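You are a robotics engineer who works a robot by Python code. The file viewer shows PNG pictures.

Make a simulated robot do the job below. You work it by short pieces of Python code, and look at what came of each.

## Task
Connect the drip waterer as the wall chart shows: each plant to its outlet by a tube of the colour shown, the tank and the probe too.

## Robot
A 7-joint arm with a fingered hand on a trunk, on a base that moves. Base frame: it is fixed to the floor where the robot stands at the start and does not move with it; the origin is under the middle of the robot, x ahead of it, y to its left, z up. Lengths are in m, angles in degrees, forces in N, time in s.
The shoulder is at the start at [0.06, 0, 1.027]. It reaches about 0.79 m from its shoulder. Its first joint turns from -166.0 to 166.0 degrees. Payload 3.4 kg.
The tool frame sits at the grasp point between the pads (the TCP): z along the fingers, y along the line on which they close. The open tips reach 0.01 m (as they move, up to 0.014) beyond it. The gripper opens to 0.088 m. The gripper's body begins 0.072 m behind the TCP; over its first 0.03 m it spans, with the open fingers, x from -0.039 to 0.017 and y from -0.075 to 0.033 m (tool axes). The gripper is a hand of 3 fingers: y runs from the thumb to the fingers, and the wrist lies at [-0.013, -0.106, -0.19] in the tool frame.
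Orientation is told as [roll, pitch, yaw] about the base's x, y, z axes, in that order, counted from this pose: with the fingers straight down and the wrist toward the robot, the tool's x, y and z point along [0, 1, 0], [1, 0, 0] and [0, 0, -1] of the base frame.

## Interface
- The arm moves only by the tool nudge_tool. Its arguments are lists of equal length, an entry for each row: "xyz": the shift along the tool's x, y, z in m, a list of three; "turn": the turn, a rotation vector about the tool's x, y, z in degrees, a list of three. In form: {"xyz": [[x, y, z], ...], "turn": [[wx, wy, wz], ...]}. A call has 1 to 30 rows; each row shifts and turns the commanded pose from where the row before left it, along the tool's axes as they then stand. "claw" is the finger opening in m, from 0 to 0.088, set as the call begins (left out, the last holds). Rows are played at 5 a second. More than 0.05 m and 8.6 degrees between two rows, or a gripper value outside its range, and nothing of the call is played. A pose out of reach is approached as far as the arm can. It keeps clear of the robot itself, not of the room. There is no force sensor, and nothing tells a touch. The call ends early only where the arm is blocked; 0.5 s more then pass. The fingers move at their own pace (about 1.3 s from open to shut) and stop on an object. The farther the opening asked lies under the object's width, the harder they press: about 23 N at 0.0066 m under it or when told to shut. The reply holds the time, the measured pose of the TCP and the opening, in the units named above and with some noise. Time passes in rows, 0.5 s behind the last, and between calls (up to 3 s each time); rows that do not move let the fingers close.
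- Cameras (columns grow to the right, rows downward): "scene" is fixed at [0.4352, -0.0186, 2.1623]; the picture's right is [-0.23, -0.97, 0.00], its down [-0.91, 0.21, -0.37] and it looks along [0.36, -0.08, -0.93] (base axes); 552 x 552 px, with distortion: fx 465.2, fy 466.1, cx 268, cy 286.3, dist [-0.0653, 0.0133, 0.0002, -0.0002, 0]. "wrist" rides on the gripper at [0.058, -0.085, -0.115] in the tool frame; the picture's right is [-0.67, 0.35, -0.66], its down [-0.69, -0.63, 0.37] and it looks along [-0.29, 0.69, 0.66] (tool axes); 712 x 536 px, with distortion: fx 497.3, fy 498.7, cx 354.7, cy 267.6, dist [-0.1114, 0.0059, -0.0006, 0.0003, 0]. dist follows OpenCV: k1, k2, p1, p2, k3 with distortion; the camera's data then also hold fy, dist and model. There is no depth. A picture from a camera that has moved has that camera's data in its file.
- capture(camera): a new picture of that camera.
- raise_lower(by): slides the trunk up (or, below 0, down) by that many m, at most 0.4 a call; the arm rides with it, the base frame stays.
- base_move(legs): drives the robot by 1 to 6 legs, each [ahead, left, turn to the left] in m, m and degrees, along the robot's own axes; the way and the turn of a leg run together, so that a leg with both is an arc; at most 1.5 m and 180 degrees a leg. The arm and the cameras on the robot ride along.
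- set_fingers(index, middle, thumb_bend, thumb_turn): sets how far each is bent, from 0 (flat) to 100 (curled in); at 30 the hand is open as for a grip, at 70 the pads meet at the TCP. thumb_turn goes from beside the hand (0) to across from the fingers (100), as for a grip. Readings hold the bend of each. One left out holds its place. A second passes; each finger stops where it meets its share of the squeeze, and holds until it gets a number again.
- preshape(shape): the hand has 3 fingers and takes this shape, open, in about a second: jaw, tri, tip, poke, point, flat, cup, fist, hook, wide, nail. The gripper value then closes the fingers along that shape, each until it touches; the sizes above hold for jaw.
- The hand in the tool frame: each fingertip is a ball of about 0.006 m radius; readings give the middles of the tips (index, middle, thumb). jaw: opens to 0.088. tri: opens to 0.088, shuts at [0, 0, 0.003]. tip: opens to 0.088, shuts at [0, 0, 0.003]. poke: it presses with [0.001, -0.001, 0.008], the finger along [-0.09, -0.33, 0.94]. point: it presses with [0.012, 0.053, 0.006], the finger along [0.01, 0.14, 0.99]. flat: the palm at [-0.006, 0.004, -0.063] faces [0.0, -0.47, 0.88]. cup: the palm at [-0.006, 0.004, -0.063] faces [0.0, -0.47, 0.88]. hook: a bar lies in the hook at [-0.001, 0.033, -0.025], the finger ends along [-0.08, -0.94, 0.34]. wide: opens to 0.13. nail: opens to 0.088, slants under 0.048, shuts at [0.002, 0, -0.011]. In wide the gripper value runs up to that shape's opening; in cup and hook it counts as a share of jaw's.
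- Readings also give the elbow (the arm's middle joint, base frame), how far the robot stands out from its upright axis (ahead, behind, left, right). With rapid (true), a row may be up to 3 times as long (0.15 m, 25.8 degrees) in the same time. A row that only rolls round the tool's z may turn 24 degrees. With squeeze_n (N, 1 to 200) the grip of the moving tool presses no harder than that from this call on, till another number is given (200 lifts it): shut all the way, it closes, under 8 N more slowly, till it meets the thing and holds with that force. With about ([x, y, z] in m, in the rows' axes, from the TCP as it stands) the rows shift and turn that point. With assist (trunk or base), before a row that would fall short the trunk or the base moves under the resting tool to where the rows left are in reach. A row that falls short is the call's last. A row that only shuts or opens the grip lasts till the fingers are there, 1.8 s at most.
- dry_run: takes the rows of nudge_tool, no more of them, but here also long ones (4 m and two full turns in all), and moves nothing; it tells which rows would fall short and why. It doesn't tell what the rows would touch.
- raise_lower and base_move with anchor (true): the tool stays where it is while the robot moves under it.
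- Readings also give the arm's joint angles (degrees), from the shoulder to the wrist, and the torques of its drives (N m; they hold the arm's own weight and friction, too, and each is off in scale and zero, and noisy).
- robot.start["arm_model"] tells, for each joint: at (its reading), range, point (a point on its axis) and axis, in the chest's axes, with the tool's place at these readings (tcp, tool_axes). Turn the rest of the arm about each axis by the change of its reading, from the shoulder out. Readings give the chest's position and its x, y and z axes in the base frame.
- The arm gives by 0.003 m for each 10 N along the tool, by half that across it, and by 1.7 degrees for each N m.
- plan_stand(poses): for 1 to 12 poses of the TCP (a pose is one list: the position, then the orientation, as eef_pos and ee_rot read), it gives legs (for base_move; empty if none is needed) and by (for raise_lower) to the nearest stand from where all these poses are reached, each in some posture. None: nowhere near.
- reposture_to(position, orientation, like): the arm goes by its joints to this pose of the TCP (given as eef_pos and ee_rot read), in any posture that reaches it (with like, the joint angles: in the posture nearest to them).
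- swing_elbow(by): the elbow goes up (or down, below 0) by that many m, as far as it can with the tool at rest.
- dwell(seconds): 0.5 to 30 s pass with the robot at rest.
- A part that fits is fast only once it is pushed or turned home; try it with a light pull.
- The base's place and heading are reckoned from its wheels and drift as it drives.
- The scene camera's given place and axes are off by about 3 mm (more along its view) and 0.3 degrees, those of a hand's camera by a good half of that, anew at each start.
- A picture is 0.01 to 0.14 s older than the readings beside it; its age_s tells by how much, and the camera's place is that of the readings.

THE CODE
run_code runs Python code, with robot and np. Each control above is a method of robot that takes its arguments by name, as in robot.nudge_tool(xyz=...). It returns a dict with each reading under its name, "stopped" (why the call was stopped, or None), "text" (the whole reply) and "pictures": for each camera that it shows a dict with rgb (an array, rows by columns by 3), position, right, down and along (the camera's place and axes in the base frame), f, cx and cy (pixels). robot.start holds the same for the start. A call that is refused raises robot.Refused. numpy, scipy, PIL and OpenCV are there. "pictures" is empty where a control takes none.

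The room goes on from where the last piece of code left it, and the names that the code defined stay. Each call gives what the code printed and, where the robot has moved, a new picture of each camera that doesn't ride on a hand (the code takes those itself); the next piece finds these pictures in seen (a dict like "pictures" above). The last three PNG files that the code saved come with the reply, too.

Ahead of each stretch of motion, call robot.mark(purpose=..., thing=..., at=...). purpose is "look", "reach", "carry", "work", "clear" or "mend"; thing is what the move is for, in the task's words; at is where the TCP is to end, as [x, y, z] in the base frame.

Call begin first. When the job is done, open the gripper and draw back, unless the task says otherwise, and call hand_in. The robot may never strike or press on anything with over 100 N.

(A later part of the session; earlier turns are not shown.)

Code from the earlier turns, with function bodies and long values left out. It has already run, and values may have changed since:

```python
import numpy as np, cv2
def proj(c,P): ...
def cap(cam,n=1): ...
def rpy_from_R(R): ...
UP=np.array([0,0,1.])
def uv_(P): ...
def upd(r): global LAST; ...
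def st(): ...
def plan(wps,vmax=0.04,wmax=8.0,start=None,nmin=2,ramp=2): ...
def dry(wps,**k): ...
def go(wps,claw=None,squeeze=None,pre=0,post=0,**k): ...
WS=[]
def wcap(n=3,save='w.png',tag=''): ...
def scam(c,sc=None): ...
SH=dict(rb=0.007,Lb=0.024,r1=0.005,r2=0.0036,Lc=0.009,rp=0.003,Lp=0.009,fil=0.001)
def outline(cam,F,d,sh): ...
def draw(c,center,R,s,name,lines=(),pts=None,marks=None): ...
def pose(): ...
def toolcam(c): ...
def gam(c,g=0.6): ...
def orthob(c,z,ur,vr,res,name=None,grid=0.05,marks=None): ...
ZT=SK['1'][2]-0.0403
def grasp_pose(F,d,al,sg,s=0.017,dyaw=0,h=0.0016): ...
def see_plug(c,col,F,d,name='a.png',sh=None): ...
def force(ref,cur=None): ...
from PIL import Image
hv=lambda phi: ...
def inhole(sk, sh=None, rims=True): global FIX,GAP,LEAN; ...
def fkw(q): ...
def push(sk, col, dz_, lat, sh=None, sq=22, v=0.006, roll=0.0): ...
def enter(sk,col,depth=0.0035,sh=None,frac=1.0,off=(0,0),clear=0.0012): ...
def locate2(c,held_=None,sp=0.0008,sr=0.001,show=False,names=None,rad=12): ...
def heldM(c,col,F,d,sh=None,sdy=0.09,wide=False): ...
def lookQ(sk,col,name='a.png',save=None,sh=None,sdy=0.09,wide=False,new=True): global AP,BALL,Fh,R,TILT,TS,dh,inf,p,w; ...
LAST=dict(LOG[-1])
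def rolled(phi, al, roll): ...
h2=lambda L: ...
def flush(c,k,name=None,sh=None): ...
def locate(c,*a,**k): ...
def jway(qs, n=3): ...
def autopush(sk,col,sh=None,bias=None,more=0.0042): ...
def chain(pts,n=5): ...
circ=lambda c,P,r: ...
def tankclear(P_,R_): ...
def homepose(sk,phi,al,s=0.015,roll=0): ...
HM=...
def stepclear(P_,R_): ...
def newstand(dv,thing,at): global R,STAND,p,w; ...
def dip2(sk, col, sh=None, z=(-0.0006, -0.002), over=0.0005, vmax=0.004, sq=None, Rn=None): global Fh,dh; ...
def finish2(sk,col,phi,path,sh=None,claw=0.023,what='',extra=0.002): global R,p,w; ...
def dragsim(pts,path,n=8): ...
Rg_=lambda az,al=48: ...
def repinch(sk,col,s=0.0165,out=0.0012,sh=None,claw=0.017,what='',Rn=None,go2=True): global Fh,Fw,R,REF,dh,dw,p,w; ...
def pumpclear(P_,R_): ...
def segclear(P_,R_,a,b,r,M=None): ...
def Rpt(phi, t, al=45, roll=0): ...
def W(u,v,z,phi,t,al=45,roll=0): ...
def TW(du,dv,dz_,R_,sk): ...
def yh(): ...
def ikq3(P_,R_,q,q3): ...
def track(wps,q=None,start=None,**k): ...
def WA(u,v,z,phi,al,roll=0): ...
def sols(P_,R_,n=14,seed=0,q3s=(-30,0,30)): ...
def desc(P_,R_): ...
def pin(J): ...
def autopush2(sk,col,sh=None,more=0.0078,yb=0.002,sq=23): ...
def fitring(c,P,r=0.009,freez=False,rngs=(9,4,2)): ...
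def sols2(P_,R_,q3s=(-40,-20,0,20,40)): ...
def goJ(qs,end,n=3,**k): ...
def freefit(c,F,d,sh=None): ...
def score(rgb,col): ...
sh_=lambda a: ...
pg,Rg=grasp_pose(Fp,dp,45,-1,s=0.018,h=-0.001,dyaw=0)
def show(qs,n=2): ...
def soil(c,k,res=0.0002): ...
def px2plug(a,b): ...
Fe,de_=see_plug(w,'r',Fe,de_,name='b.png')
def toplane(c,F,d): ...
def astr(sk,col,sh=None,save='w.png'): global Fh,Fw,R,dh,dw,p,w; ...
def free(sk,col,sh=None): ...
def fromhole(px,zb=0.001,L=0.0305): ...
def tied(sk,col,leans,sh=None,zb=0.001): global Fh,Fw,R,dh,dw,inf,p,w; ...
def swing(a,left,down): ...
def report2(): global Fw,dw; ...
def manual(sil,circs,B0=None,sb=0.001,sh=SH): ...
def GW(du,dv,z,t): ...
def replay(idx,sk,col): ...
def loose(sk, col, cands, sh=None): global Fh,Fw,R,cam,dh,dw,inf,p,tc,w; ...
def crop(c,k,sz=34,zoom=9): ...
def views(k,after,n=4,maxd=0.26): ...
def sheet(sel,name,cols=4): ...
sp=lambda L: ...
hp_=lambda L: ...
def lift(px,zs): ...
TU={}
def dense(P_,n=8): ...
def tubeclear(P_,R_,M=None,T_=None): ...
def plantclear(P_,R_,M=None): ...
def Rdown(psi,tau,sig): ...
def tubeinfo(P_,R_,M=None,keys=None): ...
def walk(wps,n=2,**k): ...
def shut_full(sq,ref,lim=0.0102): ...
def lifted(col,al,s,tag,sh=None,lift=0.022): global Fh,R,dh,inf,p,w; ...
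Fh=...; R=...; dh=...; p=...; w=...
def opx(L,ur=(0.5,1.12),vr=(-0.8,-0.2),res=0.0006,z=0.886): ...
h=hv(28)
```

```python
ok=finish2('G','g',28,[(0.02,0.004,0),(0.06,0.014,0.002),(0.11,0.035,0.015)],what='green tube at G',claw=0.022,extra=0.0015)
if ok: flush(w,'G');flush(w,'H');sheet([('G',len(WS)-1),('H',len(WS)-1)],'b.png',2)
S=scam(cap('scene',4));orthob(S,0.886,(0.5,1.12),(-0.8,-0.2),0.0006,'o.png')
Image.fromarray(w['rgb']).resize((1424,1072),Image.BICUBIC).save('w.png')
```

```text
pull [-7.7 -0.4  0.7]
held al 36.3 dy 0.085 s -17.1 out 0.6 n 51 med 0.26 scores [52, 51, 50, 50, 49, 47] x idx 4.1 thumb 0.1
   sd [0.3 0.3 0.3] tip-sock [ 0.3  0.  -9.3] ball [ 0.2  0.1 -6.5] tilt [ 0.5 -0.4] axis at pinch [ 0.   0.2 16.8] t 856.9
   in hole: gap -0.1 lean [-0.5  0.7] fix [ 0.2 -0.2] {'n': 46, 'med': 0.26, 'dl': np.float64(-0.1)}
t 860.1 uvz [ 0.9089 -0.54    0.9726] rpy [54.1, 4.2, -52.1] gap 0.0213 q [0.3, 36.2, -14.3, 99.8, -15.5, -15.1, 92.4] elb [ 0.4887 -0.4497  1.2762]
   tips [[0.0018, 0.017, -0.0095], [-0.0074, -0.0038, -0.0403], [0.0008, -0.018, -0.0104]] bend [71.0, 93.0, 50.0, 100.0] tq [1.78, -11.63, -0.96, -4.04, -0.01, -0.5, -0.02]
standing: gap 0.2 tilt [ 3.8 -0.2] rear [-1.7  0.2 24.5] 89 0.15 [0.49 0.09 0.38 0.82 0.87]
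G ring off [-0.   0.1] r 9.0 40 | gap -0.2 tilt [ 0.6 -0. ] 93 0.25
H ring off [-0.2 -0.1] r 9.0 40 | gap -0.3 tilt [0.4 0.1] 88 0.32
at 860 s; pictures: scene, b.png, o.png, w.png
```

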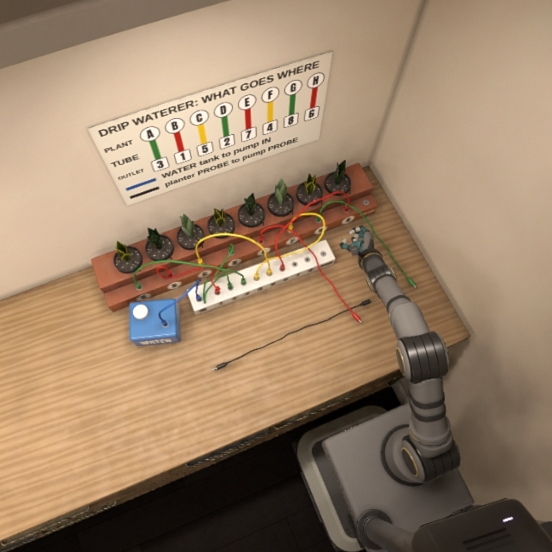

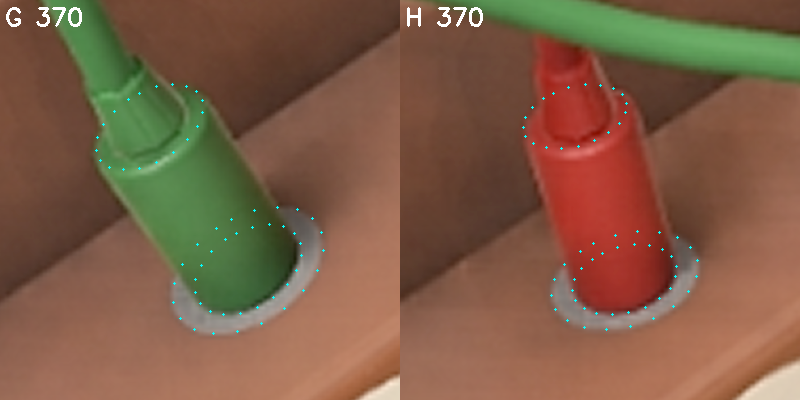

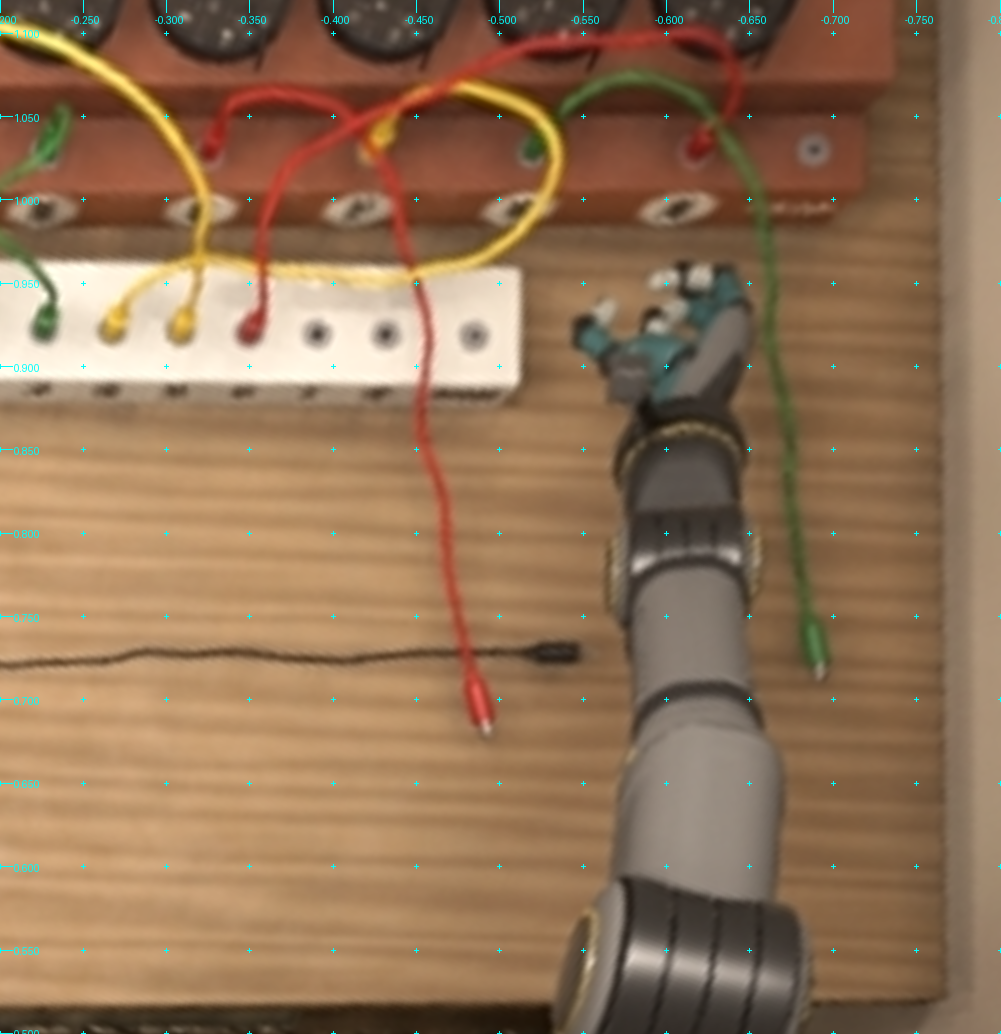

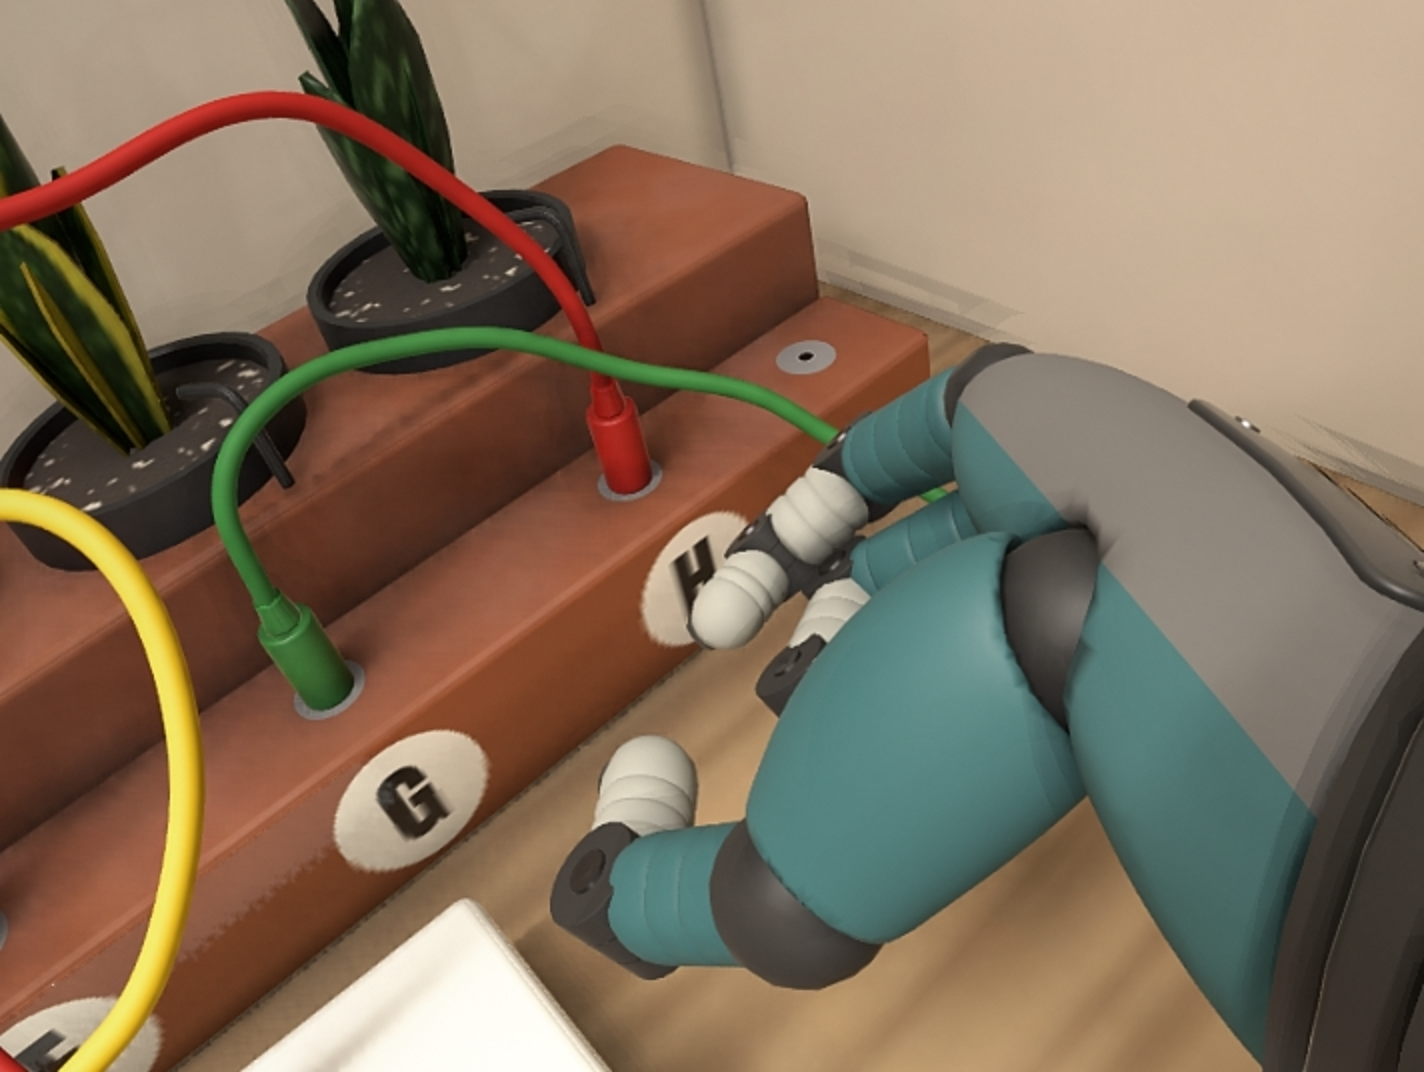

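```python
Fp,dp=Fe,de_;pg_,Rg0=grasp_pose(Fp,dp,45,-1,s=0.018,h=0);print(desc(pg_,Rg0));sols2(pg_,Rg0)
for sk in ('7','8','pr'):
    for phi,al,ro in ((28,35,0),(28,50,0),(28,65,0),(28,50,6)):
        P_,R_=homepose(sk,phi,al,roll=ro);print(sk,phi,al,ro);sols2(P_,R_,q3s=(-30,0,30))
```

```text
pos [ 0.694 -0.482  0.885] phi 13 roll 0 plugdown -9 cam [ 0.785 -0.375  0.919] tank 0.319 pump 0.076
   [[-37, -40, -9, 82, 69], [-24, -20, -25, 85, 79], [-11, 0, -39, 90, 87], [3, 20, -52, 97, 94], [16, 40, -66, 106, 100]]
   [[-37, -40, 171, -82, -111], [-24, -20, 155, -85, -101], [-11, 0, 141, -90, -93], [3, 20, 128, -97, -86], [16, 40, 114, -106, -80]]
7 28 35 0
   [[-35, -30, -143, 21, 245], [-11, 0, -135, 32, 218], [14, 30, -136, 43, 200]]
   [[-35, -30, 37, -21, 65], [-11, 0, 45, -32, 38], [14, 30, 44, -43, 20]]
7 28 50 0
   [[-35, -30, -75, 12, 167], [-12, 0, -94, 25, 171], [11, 30, -106, 39, 166]]
   [[-35, -30, 105, -12, -13], [-12, 0, 86, -25, -9], [11, 30, 74, -39, -14]]
7 28 65 0
   [[-34, -30, -24, 26, 108], [-13, 0, -58, 35, 127], [7, 30, -81, 47, 134]]
   [[-34, -30, 156, -26, -72], [-13, 0, 122, -35, -53], [7, 30, 99, -47, -46]]
7 28 50 6
   [[-37, -30, -90, 17, 180], [-14, 0, -102, 31, 177], [10, 30, -113, 45, 169]]
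   [[-37, -30, 90, -17, 0], [-14, 0, 78, -31, -3], [10, 30, 67, -45, -11]]
8 28 35 0
   [[-30, -30, -157, 22, 255], [-5, 0, -144, 30, 224], [19, 30, -142, 40, 203]]
   [[-30, -30, 23, -22, 75], [-5, 0, 36, -30, 44], [19, 30, 38, -40, 23]]
8 28 50 0
   [[-30, -30, -92, 8, 180], [-7, 0, -101, 22, 174], [16, 30, -110, 36, 167]]
   [[-30, -30, 88, -8, 1], [-7, 0, 79, -22, -6], [16, 30, 70, -36, -13]]
8 28 65 0
   [[-30, -30, -23, 22, 103], [-9, 0, -60, 31, 125], [12, 30, -83, 44, 132]]
   [[-30, -30, 157, -22, -77], [-9, 0, 120, -31, -55], [12, 30, 97, -44, -48]]
8 28 50 6
   [[-32, -30, -106, 14, 193], [-8, 0, -110, 28, 181], [15, 30, -117, 41, 171]]
   [[-32, -30, 74, -14, 13], [-8, 0, 70, -28, 1], [15, 30, 63, -41, -9]]
pr 28 35 0
   [[-23, -30, 7, -24, 86], [2, 0, -157, 28, 232], [27, 30, -150, 35, 206]]
   [[-23, -30, 7, -24, 86], [2, 0, 23, -28, 52], [27, 30, 30, -35, 26]]
pr 28 50 0
   [[-24, -30, -134, 5, 218], [0, 0, -111, 18, 179], [23, 30, -114, 31, 166]]
   [[-24, -30, 45, -5, 38], [0, 0, 69, -18, -1], [23, 30, 66, -31, -14]]
pr 28 65 0
   [[-24, -30, -18, 18, 94], [-2, 0, -60, 27, 122], [19, 30, -83, 39, 129]]
   [[-24, -30, 162, -18, -86], [-2, 0, 120, -27, -58], [19, 30, 97, -39, -51]]
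pr 28 50 6
   [[-25, -30, -130, 12, 213], [-2, 0, -120, 24, 186], [22, 30, -122, 37, 172]]
   [[-25, -30, 50, -12, 33], [-2, 0, 60, -24, 6], [22, 30, 58, -37, -8]]
at 860 s; pictures: none, as the robot has not moved
```

```python
pg_,Rg0=grasp_pose(Fp,dp,45,-1,s=0.018,h=0);ph=pg_+UP*0.04-dp*0.012
q0=np.array(LAST['joint angles']);qh,e=ikq3(ph,Rg0,[0,35,0,100,140,-90,-90],0);print(q0,qh.round())
qs=[q0,[-1,27,-10,108,30,-16,45],[-3,19,-5,114,85,-22,-14],[-7,22,-2,107,125,-52,-62],qh];show(qs,2)
J=jway(qs,3);wps=goJ(qs,(ph,Rg0),n=3)
T_=track(wps,start=(p,R));print(T_.round().astype(int))
```

```text
[  0.3  36.2 -14.3  99.8 -15.5 -15.1  92.4] [-11.  51.   0.  76. 141. -95. -97.]
[  0  36 -14 100 -16 -15  92] pos [ 0.903 -0.543  0.981] phi 28 roll -4 plugdown 89 cam [ 0.822 -0.5    1.093] low 0.092 dR 0.35
[  0  31 -12 105   8 -15  68] pos [ 0.891 -0.536  1.   ] phi 26 roll -2 plugdown 87 cam [ 0.81  -0.485  1.108] low 0.112 dR 0.34
[ -1  27 -10 108  32 -16  43] pos [ 0.877 -0.53   1.01 ] phi 23 roll 0 plugdown 84 cam [ 0.8   -0.47   1.118] low 0.124 dR 0.33
[ -2  22  -8 112  55 -18  18] pos [ 0.858 -0.522  1.017] phi 21 roll 2 plugdown 81 cam [ 0.79  -0.455  1.126] low 0.130 dR 0.31
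[ -3  19  -6 114  78 -21  -6] pos [ 0.838 -0.515  1.013] phi 20 roll 2 plugdown 76 cam [ 0.782 -0.441  1.124] low 0.127 dR 0.29
[ -4  19  -4 113 101 -29 -31] pos [ 0.816 -0.513  0.997] phi 18 roll 4 plugdown 65 cam [ 0.783 -0.427  1.109] low 0.110 dR 0.26
[ -6  21  -2 109 121 -47 -56] pos [ 0.775 -0.517  0.982] phi 14 roll 6 plugdown 47 cam [ 0.785 -0.417  1.086] low 0.095 dR 0.22
[ -9  30  -1  98 133 -68 -78] pos [ 0.737 -0.506  0.963] phi 15 roll 4 plugdown 22 cam [ 0.789 -0.398  1.045] low 0.077 dR 0.18
[-11  51   0  76 141 -95 -97] pos [ 0.706 -0.479  0.925] phi 13 roll 0 plugdown -9 cam [ 0.797 -0.372  0.959] low 0.039 dR 0.12
[[ -6  34 -20 103 -10 -15  89   0]
 [-24  31 -36 109   4 -12  81   0]
 [-44  32 -55 113  15  -4  74   0]
 [-53  36 -64 114  17   3  73   0]
 [-58  41 -69 113  17  12  74   0]
 [-60  45 -72 111  15  20  75   0]
 [-62  47 -74 110  13  28  75   0]
 [-62  49 -74 108  11  35  73   0]
 [-61  50 -73 105   9  43  71   0]
 [-59  51 -71 102   7  50  69   0]
 [-57  54 -68  98   6  57  67   0]
 [-54  56 -65  93   5  64  65   0]
 [-51  59 -62  88   5  71  62   0]
 [-48  63 -60  83   4  78  60   0]
 [-46  66 -58  78   3  83  58   0]
 [-44  67 -57  76   3  86  57   0]]
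at 860 s; pictures: none, as the robot has not moved
```

```python
for r6 in (28,36):
    qs=[q0,[-3,28,-10,110,15,-r6,60],[-8,22,-5,116,70,-r6-4,0],[-10,24,-2,107,118,-58,-58],qh];show(qs,1)
    wps=goJ(qs,(ph,Rg0),n=3);T_=track(wps,start=(p,R));print(T_[::2].round().astype(int),T_[-1].round())
```

```text
[  0  36 -14 100 -16 -15  92] pos [ 0.903 -0.543  0.981] phi 28 roll -4 plugdown 89 cam [ 0.822 -0.5    1.093] low 0.092 dR 0.35
[ -4  26  -9 112  29 -29  45] pos [ 0.879 -0.502  1.029] phi 25 roll 9 plugdown 76 cam [ 0.786 -0.435  1.119] low 0.139 dR 0.33
[ -8  22  -5 116  72 -32  -2] pos [ 0.832 -0.494  0.998] phi 21 roll 11 plugdown 68 cam [ 0.776 -0.403  1.095] low 0.107 dR 0.28
[-10  23  -2 109 112 -53 -49] pos [ 0.775 -0.517  0.982] phi 15 roll 14 plugdown 42 cam [ 0.782 -0.402  1.07 ] low 0.091 dR 0.22
[-11  51   0  76 141 -95 -97] pos [ 0.706 -0.479  0.925] phi 13 roll 0 plugdown -9 cam [ 0.797 -0.372  0.959] low 0.039 dR 0.12
[[ -3  35 -17 102 -12 -18  91   0]
 [-27  31 -36 111  13 -25  72   0]
 [-52  37 -58 116  42 -13  50   0]
 [-67  59 -78 115  54  11  47   0]
 [-69  72 -86 111  47  31  53   0]
 [-68  75 -89 106  38  47  53   0]
 [-64  76 -87  98  32  61  50   0]
 [-58  78 -82  88  27  74  48   0]
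 [-52  81 -77  78  24  86  45   0]] [-51.  82. -76.  76.  23.  89.  44.   0.]
[  0  36 -14 100 -16 -15  92] pos [ 0.903 -0.543  0.981] phi 28 roll -4 plugdown 89 cam [ 0.822 -0.5    1.093] low 0.092 dR 0.35
[ -4  26  -9 112  29 -37  45] pos [ 0.884 -0.512  1.056] phi 21 roll 15 plugdown 69 cam [ 0.784 -0.438  1.129] low 0.162 dR 0.35
[ -8  22  -5 116  72 -40  -2] pos [ 0.83  -0.517  1.014] phi 16 roll 17 plugdown 63 cam [ 0.777 -0.413  1.1  ] low 0.120 dR 0.29
[-10  23  -2 109 112 -54 -49] pos [ 0.772 -0.521  0.984] phi 15 roll 15 plugdown 41 cam [ 0.782 -0.404  1.069] low 0.092 dR 0.22
[-11  51   0  76 141 -95 -97] pos [ 0.706 -0.479  0.925] phi 13 roll 0 plugdown -9 cam [ 0.797 -0.372  0.959] low 0.039 dR 0.12
[[  -3   35  -17  101  -13  -18   91    0]
 [ -16   32  -27  108    3  -30   80    0]
 [ -34   31  -41  113   31  -30   56    0]
 [ -51   35  -56  116   62  -20   28    0]
 [ -55   37  -58  115  107  -20  -21    0]
 [ -46   30  -45  111  124  -36  -49    0]
 [ -40   29  -37  106  136  -50  -70    0]
 [ -34   35  -32   97  145  -62  -84    0]
 [ -30   43  -27   87  151  -75  -95    0]
 [ -27   52  -24   78  155  -87 -104    0]] [ -26.   54.  -23.   76.  156.  -89. -106.    0.]
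at 860 s; pictures: none, as the robot has not moved
```

```python
TU['G']=np.array([[1.009,-0.505,0.96],[1.02,-0.53,0.995],[1.015,-0.57,1.0],[0.985,-0.61,0.99],[0.93,-0.64,0.95],[0.84,-0.665,0.90],[0.75,-0.685,0.886]])
TU['E']=np.vstack([TU['E'],[[0.83,-0.455,0.905],[0.78,-0.467,0.888],[0.70,-0.48,0.886]]])
ph2=pg_+UP*0.045-dp*0.014;qh,e=ikq3(ph2,Rg0,[0,35,0,100,140,-90,-90],8)
for t in np.linspace(0,1,11):
    qq=q0+(qh-q0)*t;P_,R_=fkw(qq);print(qq.round().astype(int),desc(P_,R_),'low %.3f'%(min((P_+R_@m[:3])[2]-m[3] for m in HM)-ZT),tubeinfo(P_,R_))
p0_,R0_=pose();print(uv_(p0_-p)*1e3,rpy_from_R(R0_),LAST['ee_rot'])
```

```text
[  0  36 -14 100 -16 -15  92] pos [ 0.903 -0.543  0.981] phi 28 roll -4 plugdown 89 cam [ 0.822 -0.5    1.093] tank 0.477 pump 0.059 low 0.092 
[  0  38 -12  97   0 -23  74] pos [ 0.929 -0.527  1.009] phi 30 roll 5 plugdown 79 cam [ 0.83  -0.477  1.103] tank 0.458 pump 0.081 low 0.121 
[ -1  39 -10  95  15 -32  55] pos [ 0.946 -0.526  1.036] phi 28 roll 16 plugdown 68 cam [ 0.839 -0.46   1.108] tank 0.454 pump 0.101 low 0.141 
[ -1  41  -8  92  30 -40  36] pos [ 0.953 -0.536  1.055] phi 21 roll 25 plugdown 59 cam [ 0.85  -0.448  1.108] tank 0.440 pump 0.115 low 0.153 
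[ -2  42  -5  90  45 -48  18] pos [ 0.948 -0.553  1.063] phi 12 roll 33 plugdown 52 cam [ 0.863 -0.443  1.103] tank 0.428 pump 0.120 low 0.151 
[ -3  44  -3  88  60 -56  -1] pos [ 0.931 -0.572  1.057] phi 4 roll 38 plugdown 47 cam [ 0.874 -0.443  1.091] tank 0.415 pump 0.117 low 0.149 
[ -3  45  -1  85  75 -65 -20] pos [ 0.902 -0.586  1.037] phi 1 roll 40 plugdown 42 cam [ 0.88  -0.447  1.071] tank 0.396 pump 0.103 low 0.130 
[ -4  47   1  83  90 -73 -39] pos [ 0.861 -0.587  1.007] phi 3 roll 39 plugdown 35 cam [ 0.876 -0.447  1.043] tank 0.377 pump 0.079 low 0.102 
[ -4  48   4  80 106 -81 -57] pos [ 0.812 -0.569  0.973] phi 8 roll 33 plugdown 23 cam [ 0.86  -0.438  1.011] tank 0.358 pump 0.073 low 0.072 
[ -5  50   6  78 121 -90 -76] pos [ 0.759 -0.532  0.945] phi 12 roll 19 plugdown 7 cam [ 0.833 -0.413  0.981] tank 0.341 pump 0.064 low 0.051 
[ -5  51   8  75 136 -98 -95] pos [ 0.708 -0.479  0.93 ] phi 13 roll 0 plugdown -9 cam [ 0.799 -0.371  0.965] tank 0.324 pump 0.076 low 0.044 
[-0.6635  0.6252  0.3555] [ 53.9699   4.3166 -52.0114] [54.1, 4.2, -52.1]
at 860 s; pictures: none, as the robot has not moved
```

```python
Pm,Rm=WA(0.80,-0.505,1.0,17,58);qm,e=ikq3(Pm,Rm,[0,20,0,110,120,-25,-50],5);print(qm.round())
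for t in np.linspace(0,1,6):
    qq=q0+(qm-q0)*t;P_,R_=fkw(qq);print(qq.round().astype(int),desc(P_,R_),tubeinfo(P_,R_))
wps=[W(0.745,-0.49,0.97,14,0.4),(ph,Rg0)];print(track(wps,q=qm,start=(Pm,Rm))[::2].round())
robot.mark(purpose='reach',thing='free plug of the red tube from E',at=list(map(float,pg_)))
r=upd(robot.reposture_to(position=list(map(float,Pm)),orientation=list(map(float,rpy_from_R(Rm))),like=list(map(float,qm))));st()
p,R=pose();r=dry(wps,start=(p,R))
if 'every row' in r['text'] and LAST['joint angles'][4]>90:
    go(wps,start=(p,R),claw=0.024);st()
    w=wcap(n=2,tag='R2 R hover');p,R=locate(w);Fp,dp=see_plug(w,'r',Fp,dp);freefit(w,Fp,dp)
```

```text
[  4.  16.   5. 117. 103. -29. -31.]
[  0  36 -14 100 -16 -15  92] pos [ 0.903 -0.543  0.981] phi 28 roll -4 plugdown 89 cam [ 0.822 -0.5    1.093] tank 0.477 pump 0.059 
[  1  32 -10 103   8 -18  68] pos [ 0.9   -0.536  1.006] phi 26 roll -0 plugdown 85 cam [ 0.814 -0.485  1.111] tank 0.472 pump 0.081 
[  2  28  -7 107  32 -21  43] pos [ 0.889 -0.535  1.021] phi 22 roll 3 plugdown 82 cam [ 0.806 -0.472  1.122] tank 0.474 pump 0.095 
[  2  24  -3 110  55 -23  18] pos [ 0.868 -0.534  1.024] phi 18 roll 5 plugdown 80 cam [ 0.797 -0.46   1.127] tank 0.471 pump 0.098 
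[  3  20   1 113  79 -26  -7] pos [ 0.838 -0.526  1.016] phi 16 roll 4 plugdown 75 cam [ 0.785 -0.446  1.125] tank 0.460 pump 0.097 
[  4  16   5 117 103 -29 -31] pos [ 0.8   -0.505  1.   ] phi 17 roll 0 plugdown 68 cam [ 0.768 -0.427  1.118] tank 0.445 pump 0.102 
[[  4.  16.   6. 116. 108. -31. -38.   0.]
 [  5.  18.  10. 110. 123. -44. -57.   0.]
 [  4.  23.  12. 103. 130. -59. -69.   0.]
 [  2.  31.  13.  95. 133. -73. -78.   0.]
 [ -0.  40.  13.  86. 134. -86. -85.   0.]
 [ -2.  49.  12.  78. 134. -96. -91.   0.]]
t 862.8 uvz [ 0.8044 -0.5053  0.9887] rpy [31.9, -0.2, -63.3] gap 0.0213 q [3.8, 16.0, 4.9, 116.2, 102.6, -28.9, -31.4] elb [ 0.4125 -0.4391  1.326 ]
   tips [[0.0018, 0.017, -0.0095], [-0.0074, -0.0038, -0.0403], [0.0008, -0.018, -0.0104]] bend [71.0, 93.0, 50.0, 100.0] tq [1.72, -9.03, -0.23, -4.67, -0.17, -0.05, -0.03]
12 rows: every row is in reach
fingertips at the last pose, as now bent (base frame): [[0.783, -0.37, 0.925], [0.788, -0.345, 0.952], [0.769, -0.338, 0.926]]
t 865.6 uvz [ 0.6974 -0.4827  0.9184] rpy [-44.4, 0.2, -67.4] gap 0.0232 q [-2.1, 51.9, 12.8, 75.6, 133.1, -98.4, -92.6] elb [ 0.5328 -0.4259  1.2222]
   tips [[0.0022, 0.0187, -0.01], [-0.0074, -0.0038, -0.0403], [0.0007, -0.0196, -0.0107]] bend [70.0, 93.0, 50.0, 100.0] tq [1.1, -12.02, 0.09, -3.64, -0.35, -0.53, -0.01]
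seen [ 0.6935 -0.4906  0.8847] az -165.9 el -1.2 moved [ 4.5 -6.7 -0.7] h 4.9 97 0.19
free fit [ 0.6926 -0.4916  0.884 ] shift [-0.9 -0.8 -0.5]
at 866 s; pictures: scene, w.png, a.png
```

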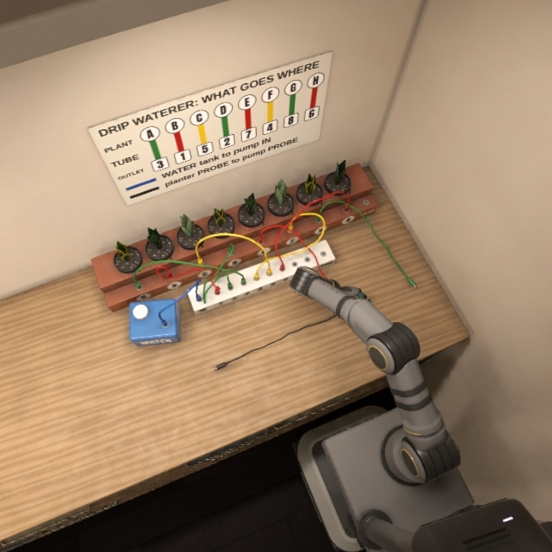

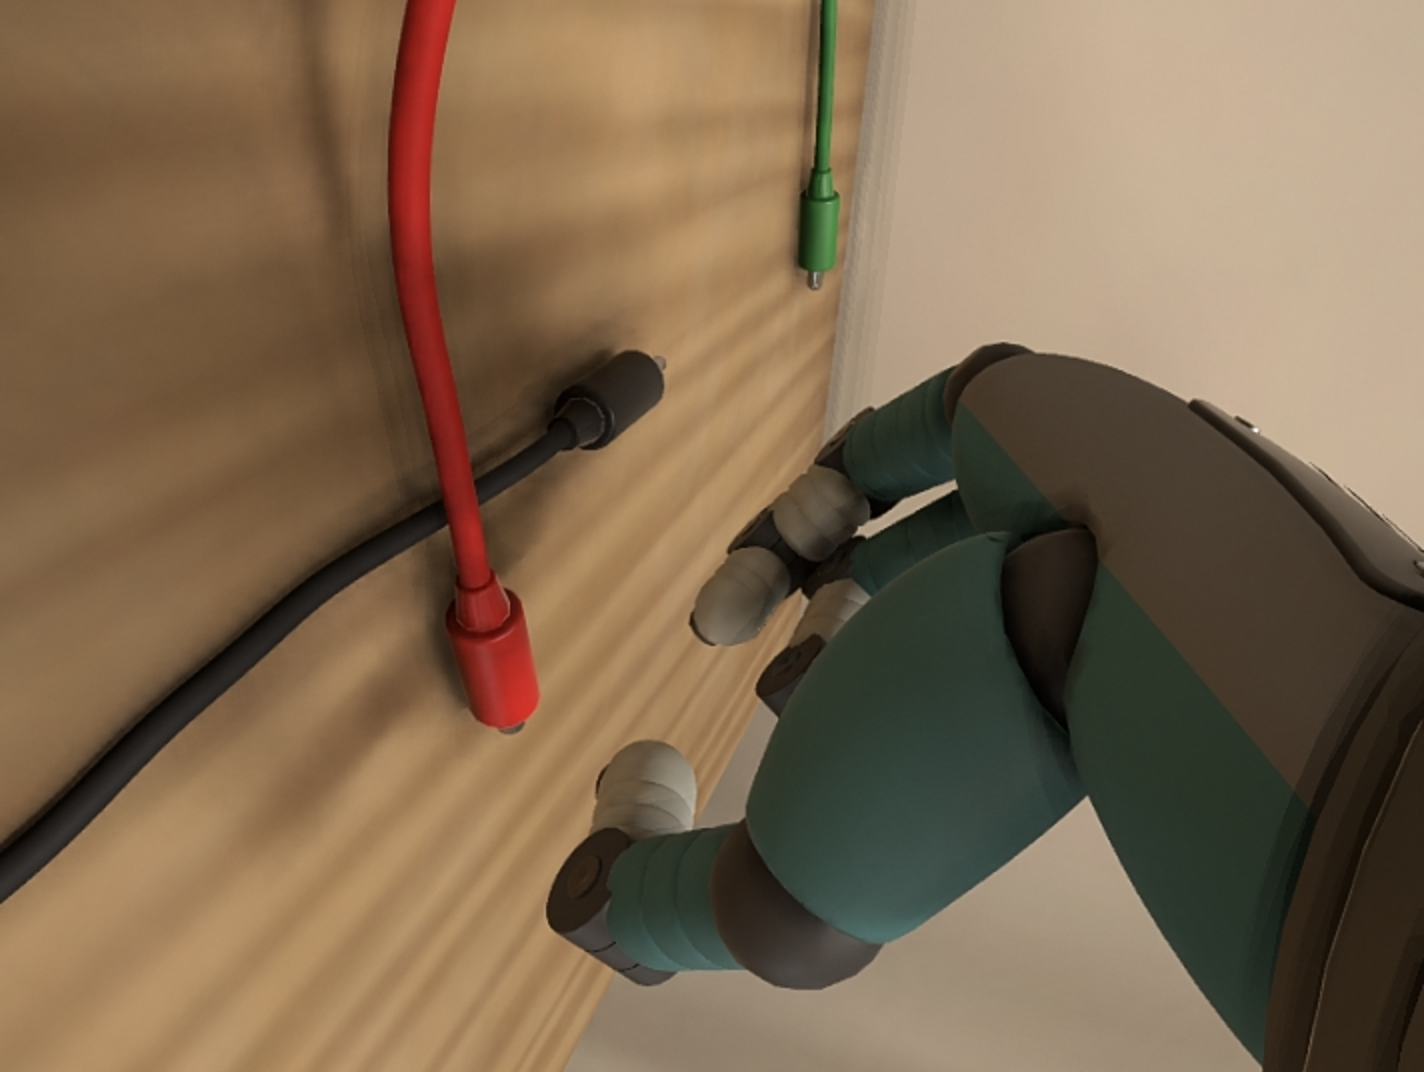

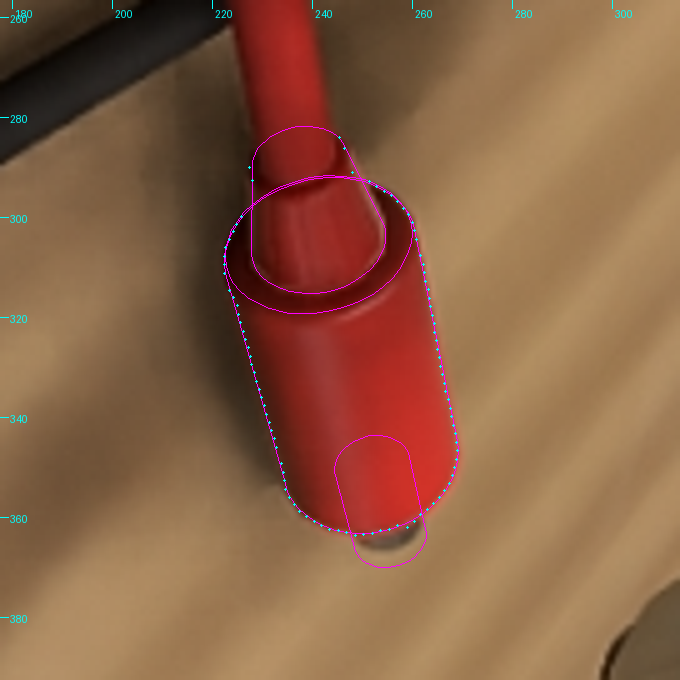

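```python
def pick2(Fp,dp,al,col,s=0.018,h=-0.0006,dyaw=0,sq=18,sh=None,tag='',tgt=-4.5):
    global pg,Rg
    pg,Rg=grasp_pose(Fp,dp,al,-1,s=s,dyaw=dyaw,h=h);ref=dict(LAST);wps=[(pg+UP*0.010,Rg),(pg,Rg)]
    r=robot.dry_run(**dict(zip(('xyz','turn'),plan(wps,start=(p,R),vmax=0.012)[:2])))
    if 'every row' not in r['text']: print(r['text']);return
    go(wps,start=(p,R),vmax=0.012);f=force(ref)[2];print('down',force(ref))
    if f>tgt+1.5 or f<tgt-2.5:
        p0,R0=pose();go([(p0-UP*np.clip((f-tgt)*0.00045,-0.003,0.0015),R0)],vmax=0.004,post=0);print('set',force(ref))
    shut_full(sq,ref);lifted(col,al,s,tag,sh)
pick2(Fp,dp,45,'r',tag='R2 R')
```

```text
down [ 0.9 -1.1 -9.4]
set [-0.1 -0.3 -2.6]
  gap 0.0088 [-0.6  1.2 -4.8]
t 870.4 uvz [ 0.687  -0.4907  0.9012] rpy [-45.2, -0.2, -66.1] gap 0.0076 q [-1.2, 51.9, 12.9, 80.0, 131.6, -95.1, -90.9] elb [ 0.5358 -0.4272  1.2224]
   tips [[0.003, 0.0078, -0.0095], [-0.0064, -0.0019, -0.0487], [0.0018, -0.012, -0.0123]] bend [74.0, 100.0, 50.0, 100.0] tq [1.23, -12.8, 0.1, -3.72, -0.34, -0.51, -0.03]
held al 42.3 dy 0.019 s -12.8 out 0.1 n 63 med 0.12 scores [60, 60, 59, 58, 53, 21] x idx 3.0 thumb 1.8
at 870 s; pictures: scene, w.png, a.png
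```

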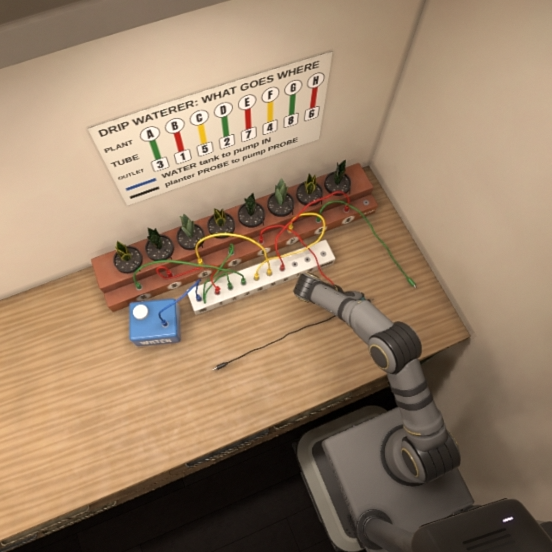

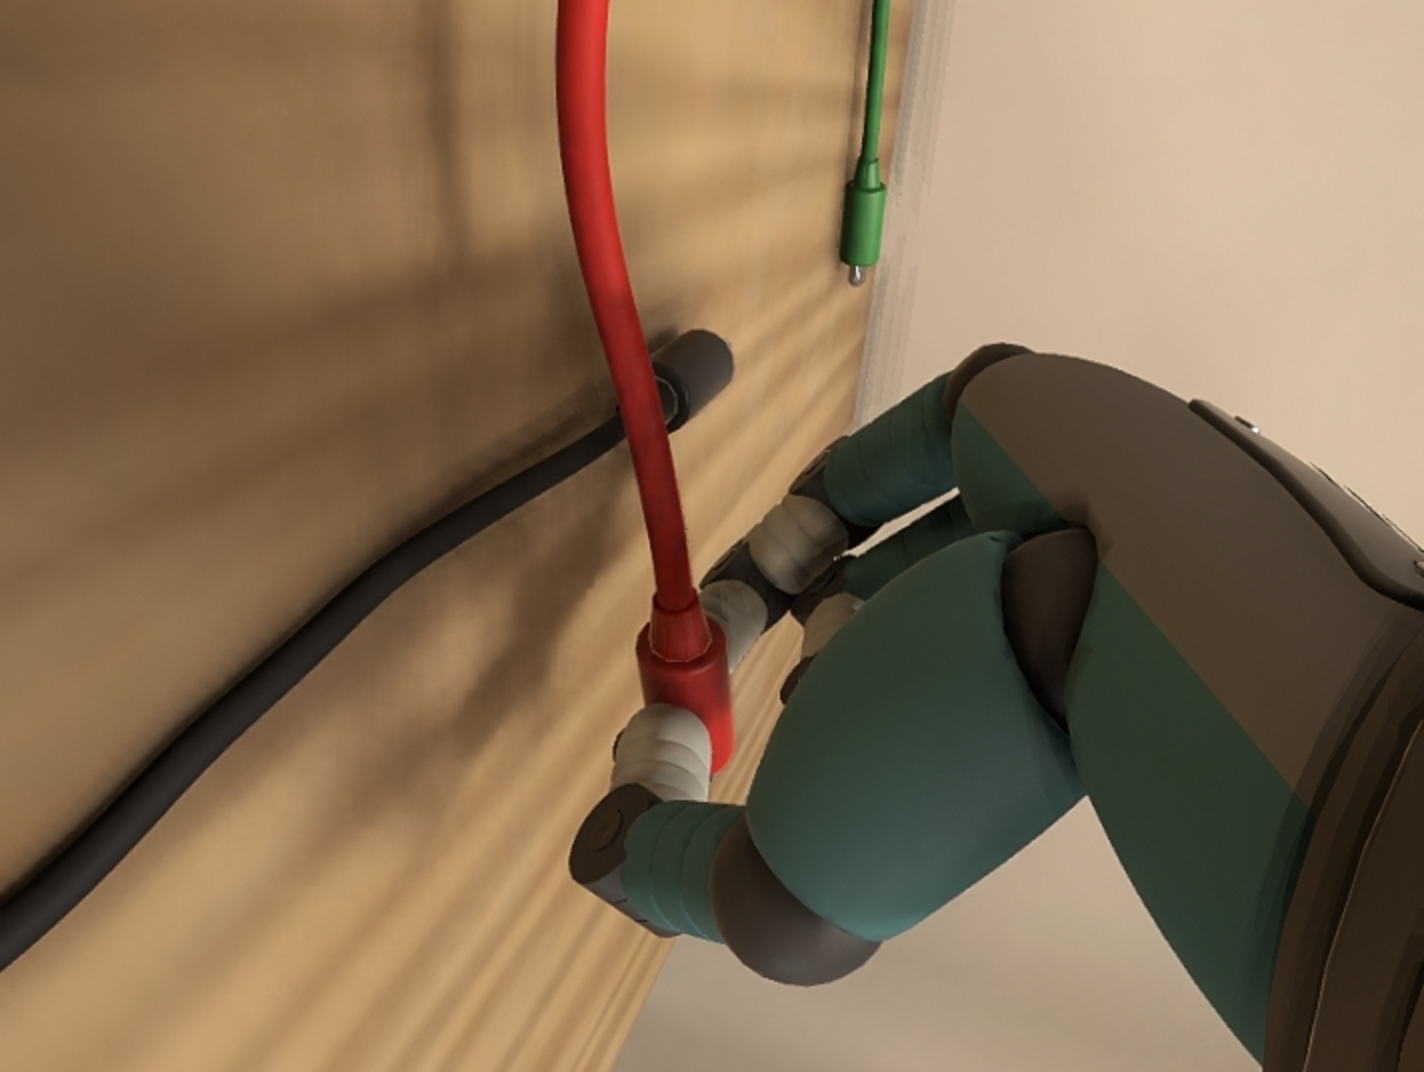

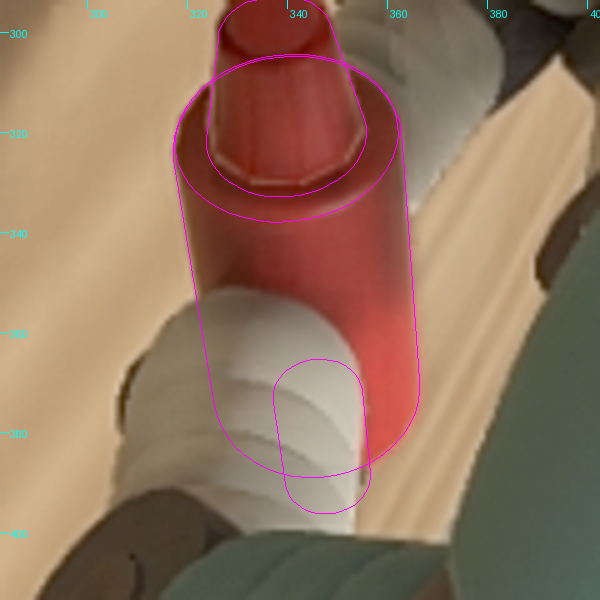

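```python
wps=[W(0.705,-0.44,0.94,21,0.33),W(0.745,-0.385,0.968,28,0.75),WA(0.815,-0.365,0.97,30,48)]
print(track(wps+[homepose('7',29,50)],start=(p,R))[::2].round());r=dry(wps,start=(p,R),vmax=0.035)
if 'every row' in r['text']:
    robot.mark(purpose='carry',thing='red tube from E to outlet 7',at=list(map(float,homepose('7',29,50)[0])))
    go(wps,start=(p,R),vmax=0.035,claw=0.0,squeeze=14);st()
    w=wcap(n=2,tag='R2 R up');Fh,dh,inf=heldM(w,'r',Fh,dh,wide=True);p,R=locate2(w,(Fh,dh,SH),show=True)
    tc=toolcam(w);draw(gam(w,0.7),proj(tc,Fh-dh*0.009),60,5,'a.png',outline(tc,Fh,dh,SH))
    S=scam(cap('scene',4));orthob(S,0.886,(0.6,1.12),(-0.75,-0.2),0.0006,'o.png')
```

```text
[[ -1.  49.  14.  83. 132. -93. -89.   0.]
 [ -1.  38.  16.  95. 132. -82. -81.   0.]
 [ -1.  27.  18. 106. 130. -69. -71.   0.]
 [ -1.  19.  19. 115. 126. -56. -61.   0.]
 [ -3.  14.  18. 122. 116. -44. -45.   0.]
 [ -5.  16.  14. 124.  95. -34. -19.   0.]
 [ -6.  26.  11. 114.  74. -31.   3.   0.]
 [ -5.  39.   9.  97.  79. -29.  -7.   0.]]
13 rows: every row is in reach
fingertips at the last pose, as now bent (base frame): [[0.87, -0.229, 0.97], [0.837, -0.243, 0.992], [0.855, -0.215, 0.97]]
t 873.7 uvz [ 0.8176 -0.3644  0.9612] rpy [41.9, 0.3, -50.1] gap 0.0076 q [-4.6, 22.4, 12.6, 119.1, 71.4, -31.3, 5.6] elb [ 0.4403 -0.4197  1.3106]
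   tips [[0.0034, 0.0074, -0.0114], [-0.0075, -0.001, -0.0501], [0.0015, -0.013, -0.0117]] bend [74.0, 100.0, 50.0, 100.0] tq [1.66, -9.61, -0.17, -3.74, -0.32, -0.29, -0.01]
held al 42.8 dy -0.015 s -12.0 out 0.2 n 54 med 0.13 scores [39, 38, 37, 37, 37, 36, 35, 31, 28] x idx 3.4 thumb 1.5
de [-0.62 -0.45  0.28 -0.23  0.14  0.51] sd [0.23 0.23 0.26] ['7', 'pr'] {'4': (12, 0.07), '5': (33, 0.07), '6': (34, 0.06), '7': (48, 0.1)} {'El': [0.3, -0.5], 'Fl': [0.0, -0.3], 'Fs0': [0.4, 0.1]}
at 874 s; pictures: scene, w.png, a.png, o.png
```

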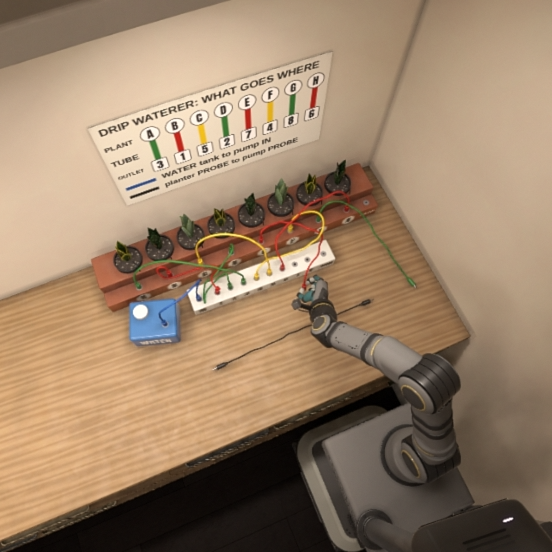

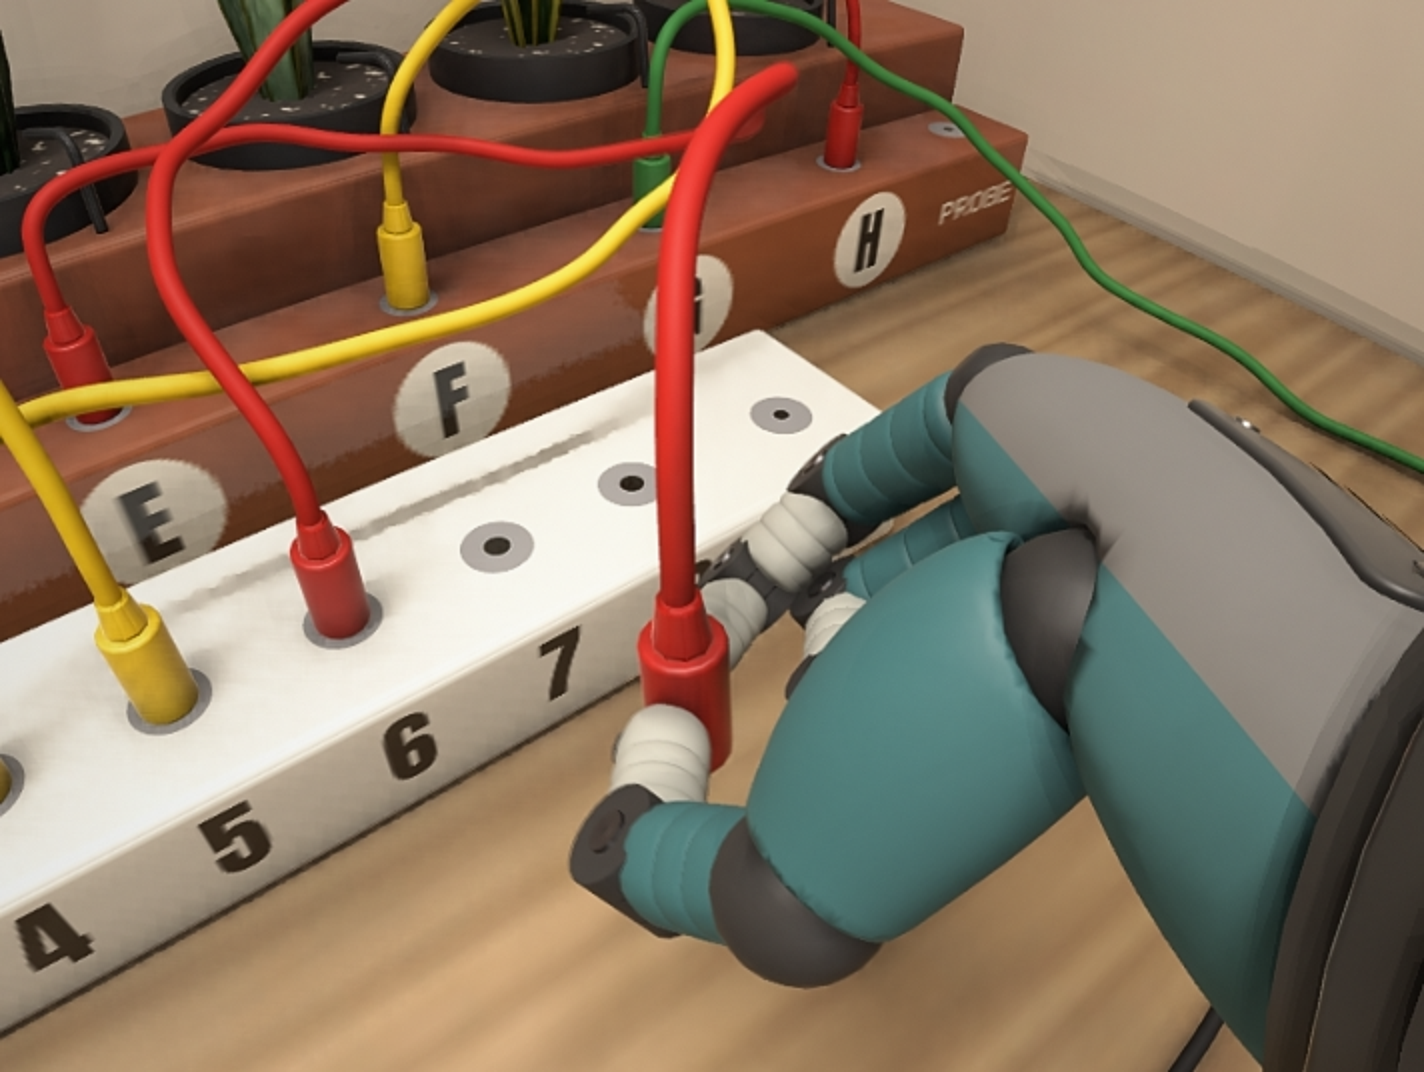

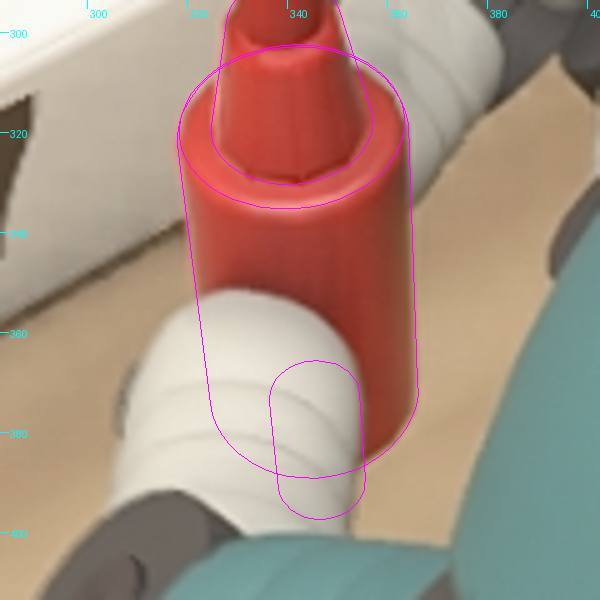

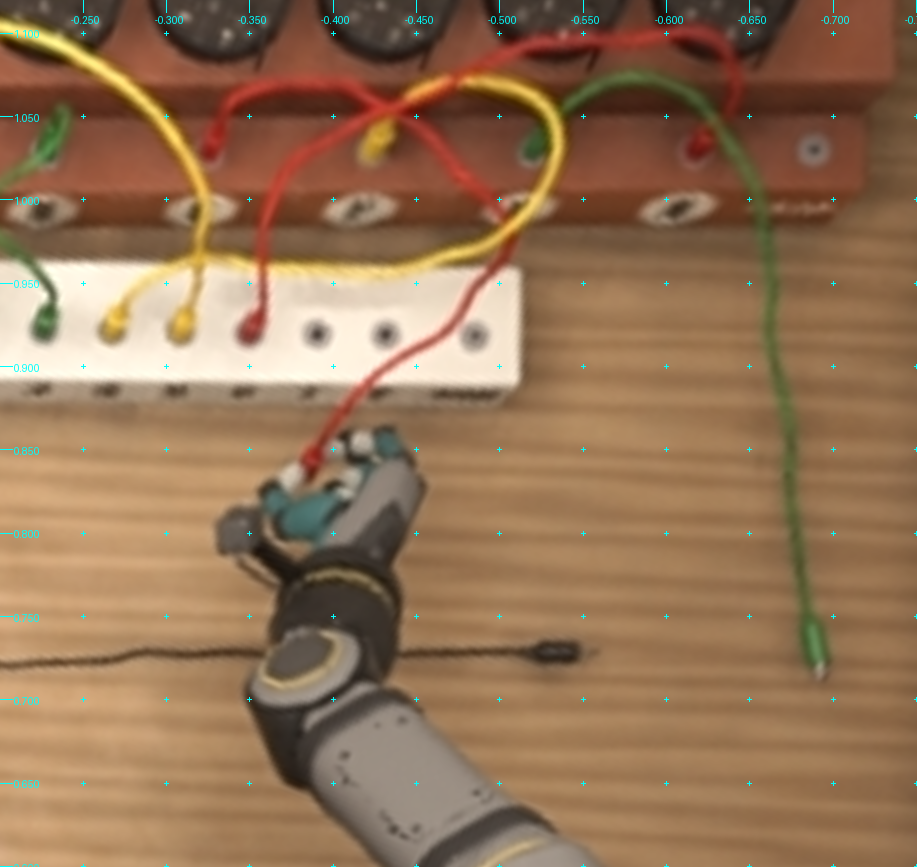

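```python
Ri=rolled(29,45,1);tipT=Fh+dh*SH['Lp']
wps=[TW(-0.03,-0.002,0.018,Ri,'7'),TW(-0.001,0,0.006,Ri,'7')]
go(wps,start=(p,R),vmax=0.03);st();lookQ('7','r',save='w.png',wide=True);REF=dict(LAST)
```

```text
t 875.4 uvz [ 0.9117 -0.3778  0.9354] rpy [44.8, -1.2, -51.5] gap 0.0074 q [-5.5, 40.6, 7.9, 96.3, 69.4, -29.3, 3.9] elb [ 0.5039 -0.416   1.2581]
   tips [[0.0034, 0.0074, -0.0114], [-0.0075, -0.001, -0.0501], [0.0029, -0.0129, -0.0112]] bend [74.0, 100.0, 50.0, 100.0] tq [1.17, -11.48, -0.12, -4.75, -0.34, -0.36, 0.01]
held al 49.1 dy -0.082 s -13.4 out 0.4 n 47 med 0.19 scores [47, 46, 44, 40, 40, 37, 36, 18, 18] x idx 3.4 thumb 2.9
   sd [0.3 0.2 0.3] tip-sock [0.5 5.3 3.7] ball [0.4 5.  6.5] tilt [1.7 5. ] axis at pinch [-0.2  3.3 26. ] t 875.4
at 876 s; pictures: scene, w.png, a.png
```

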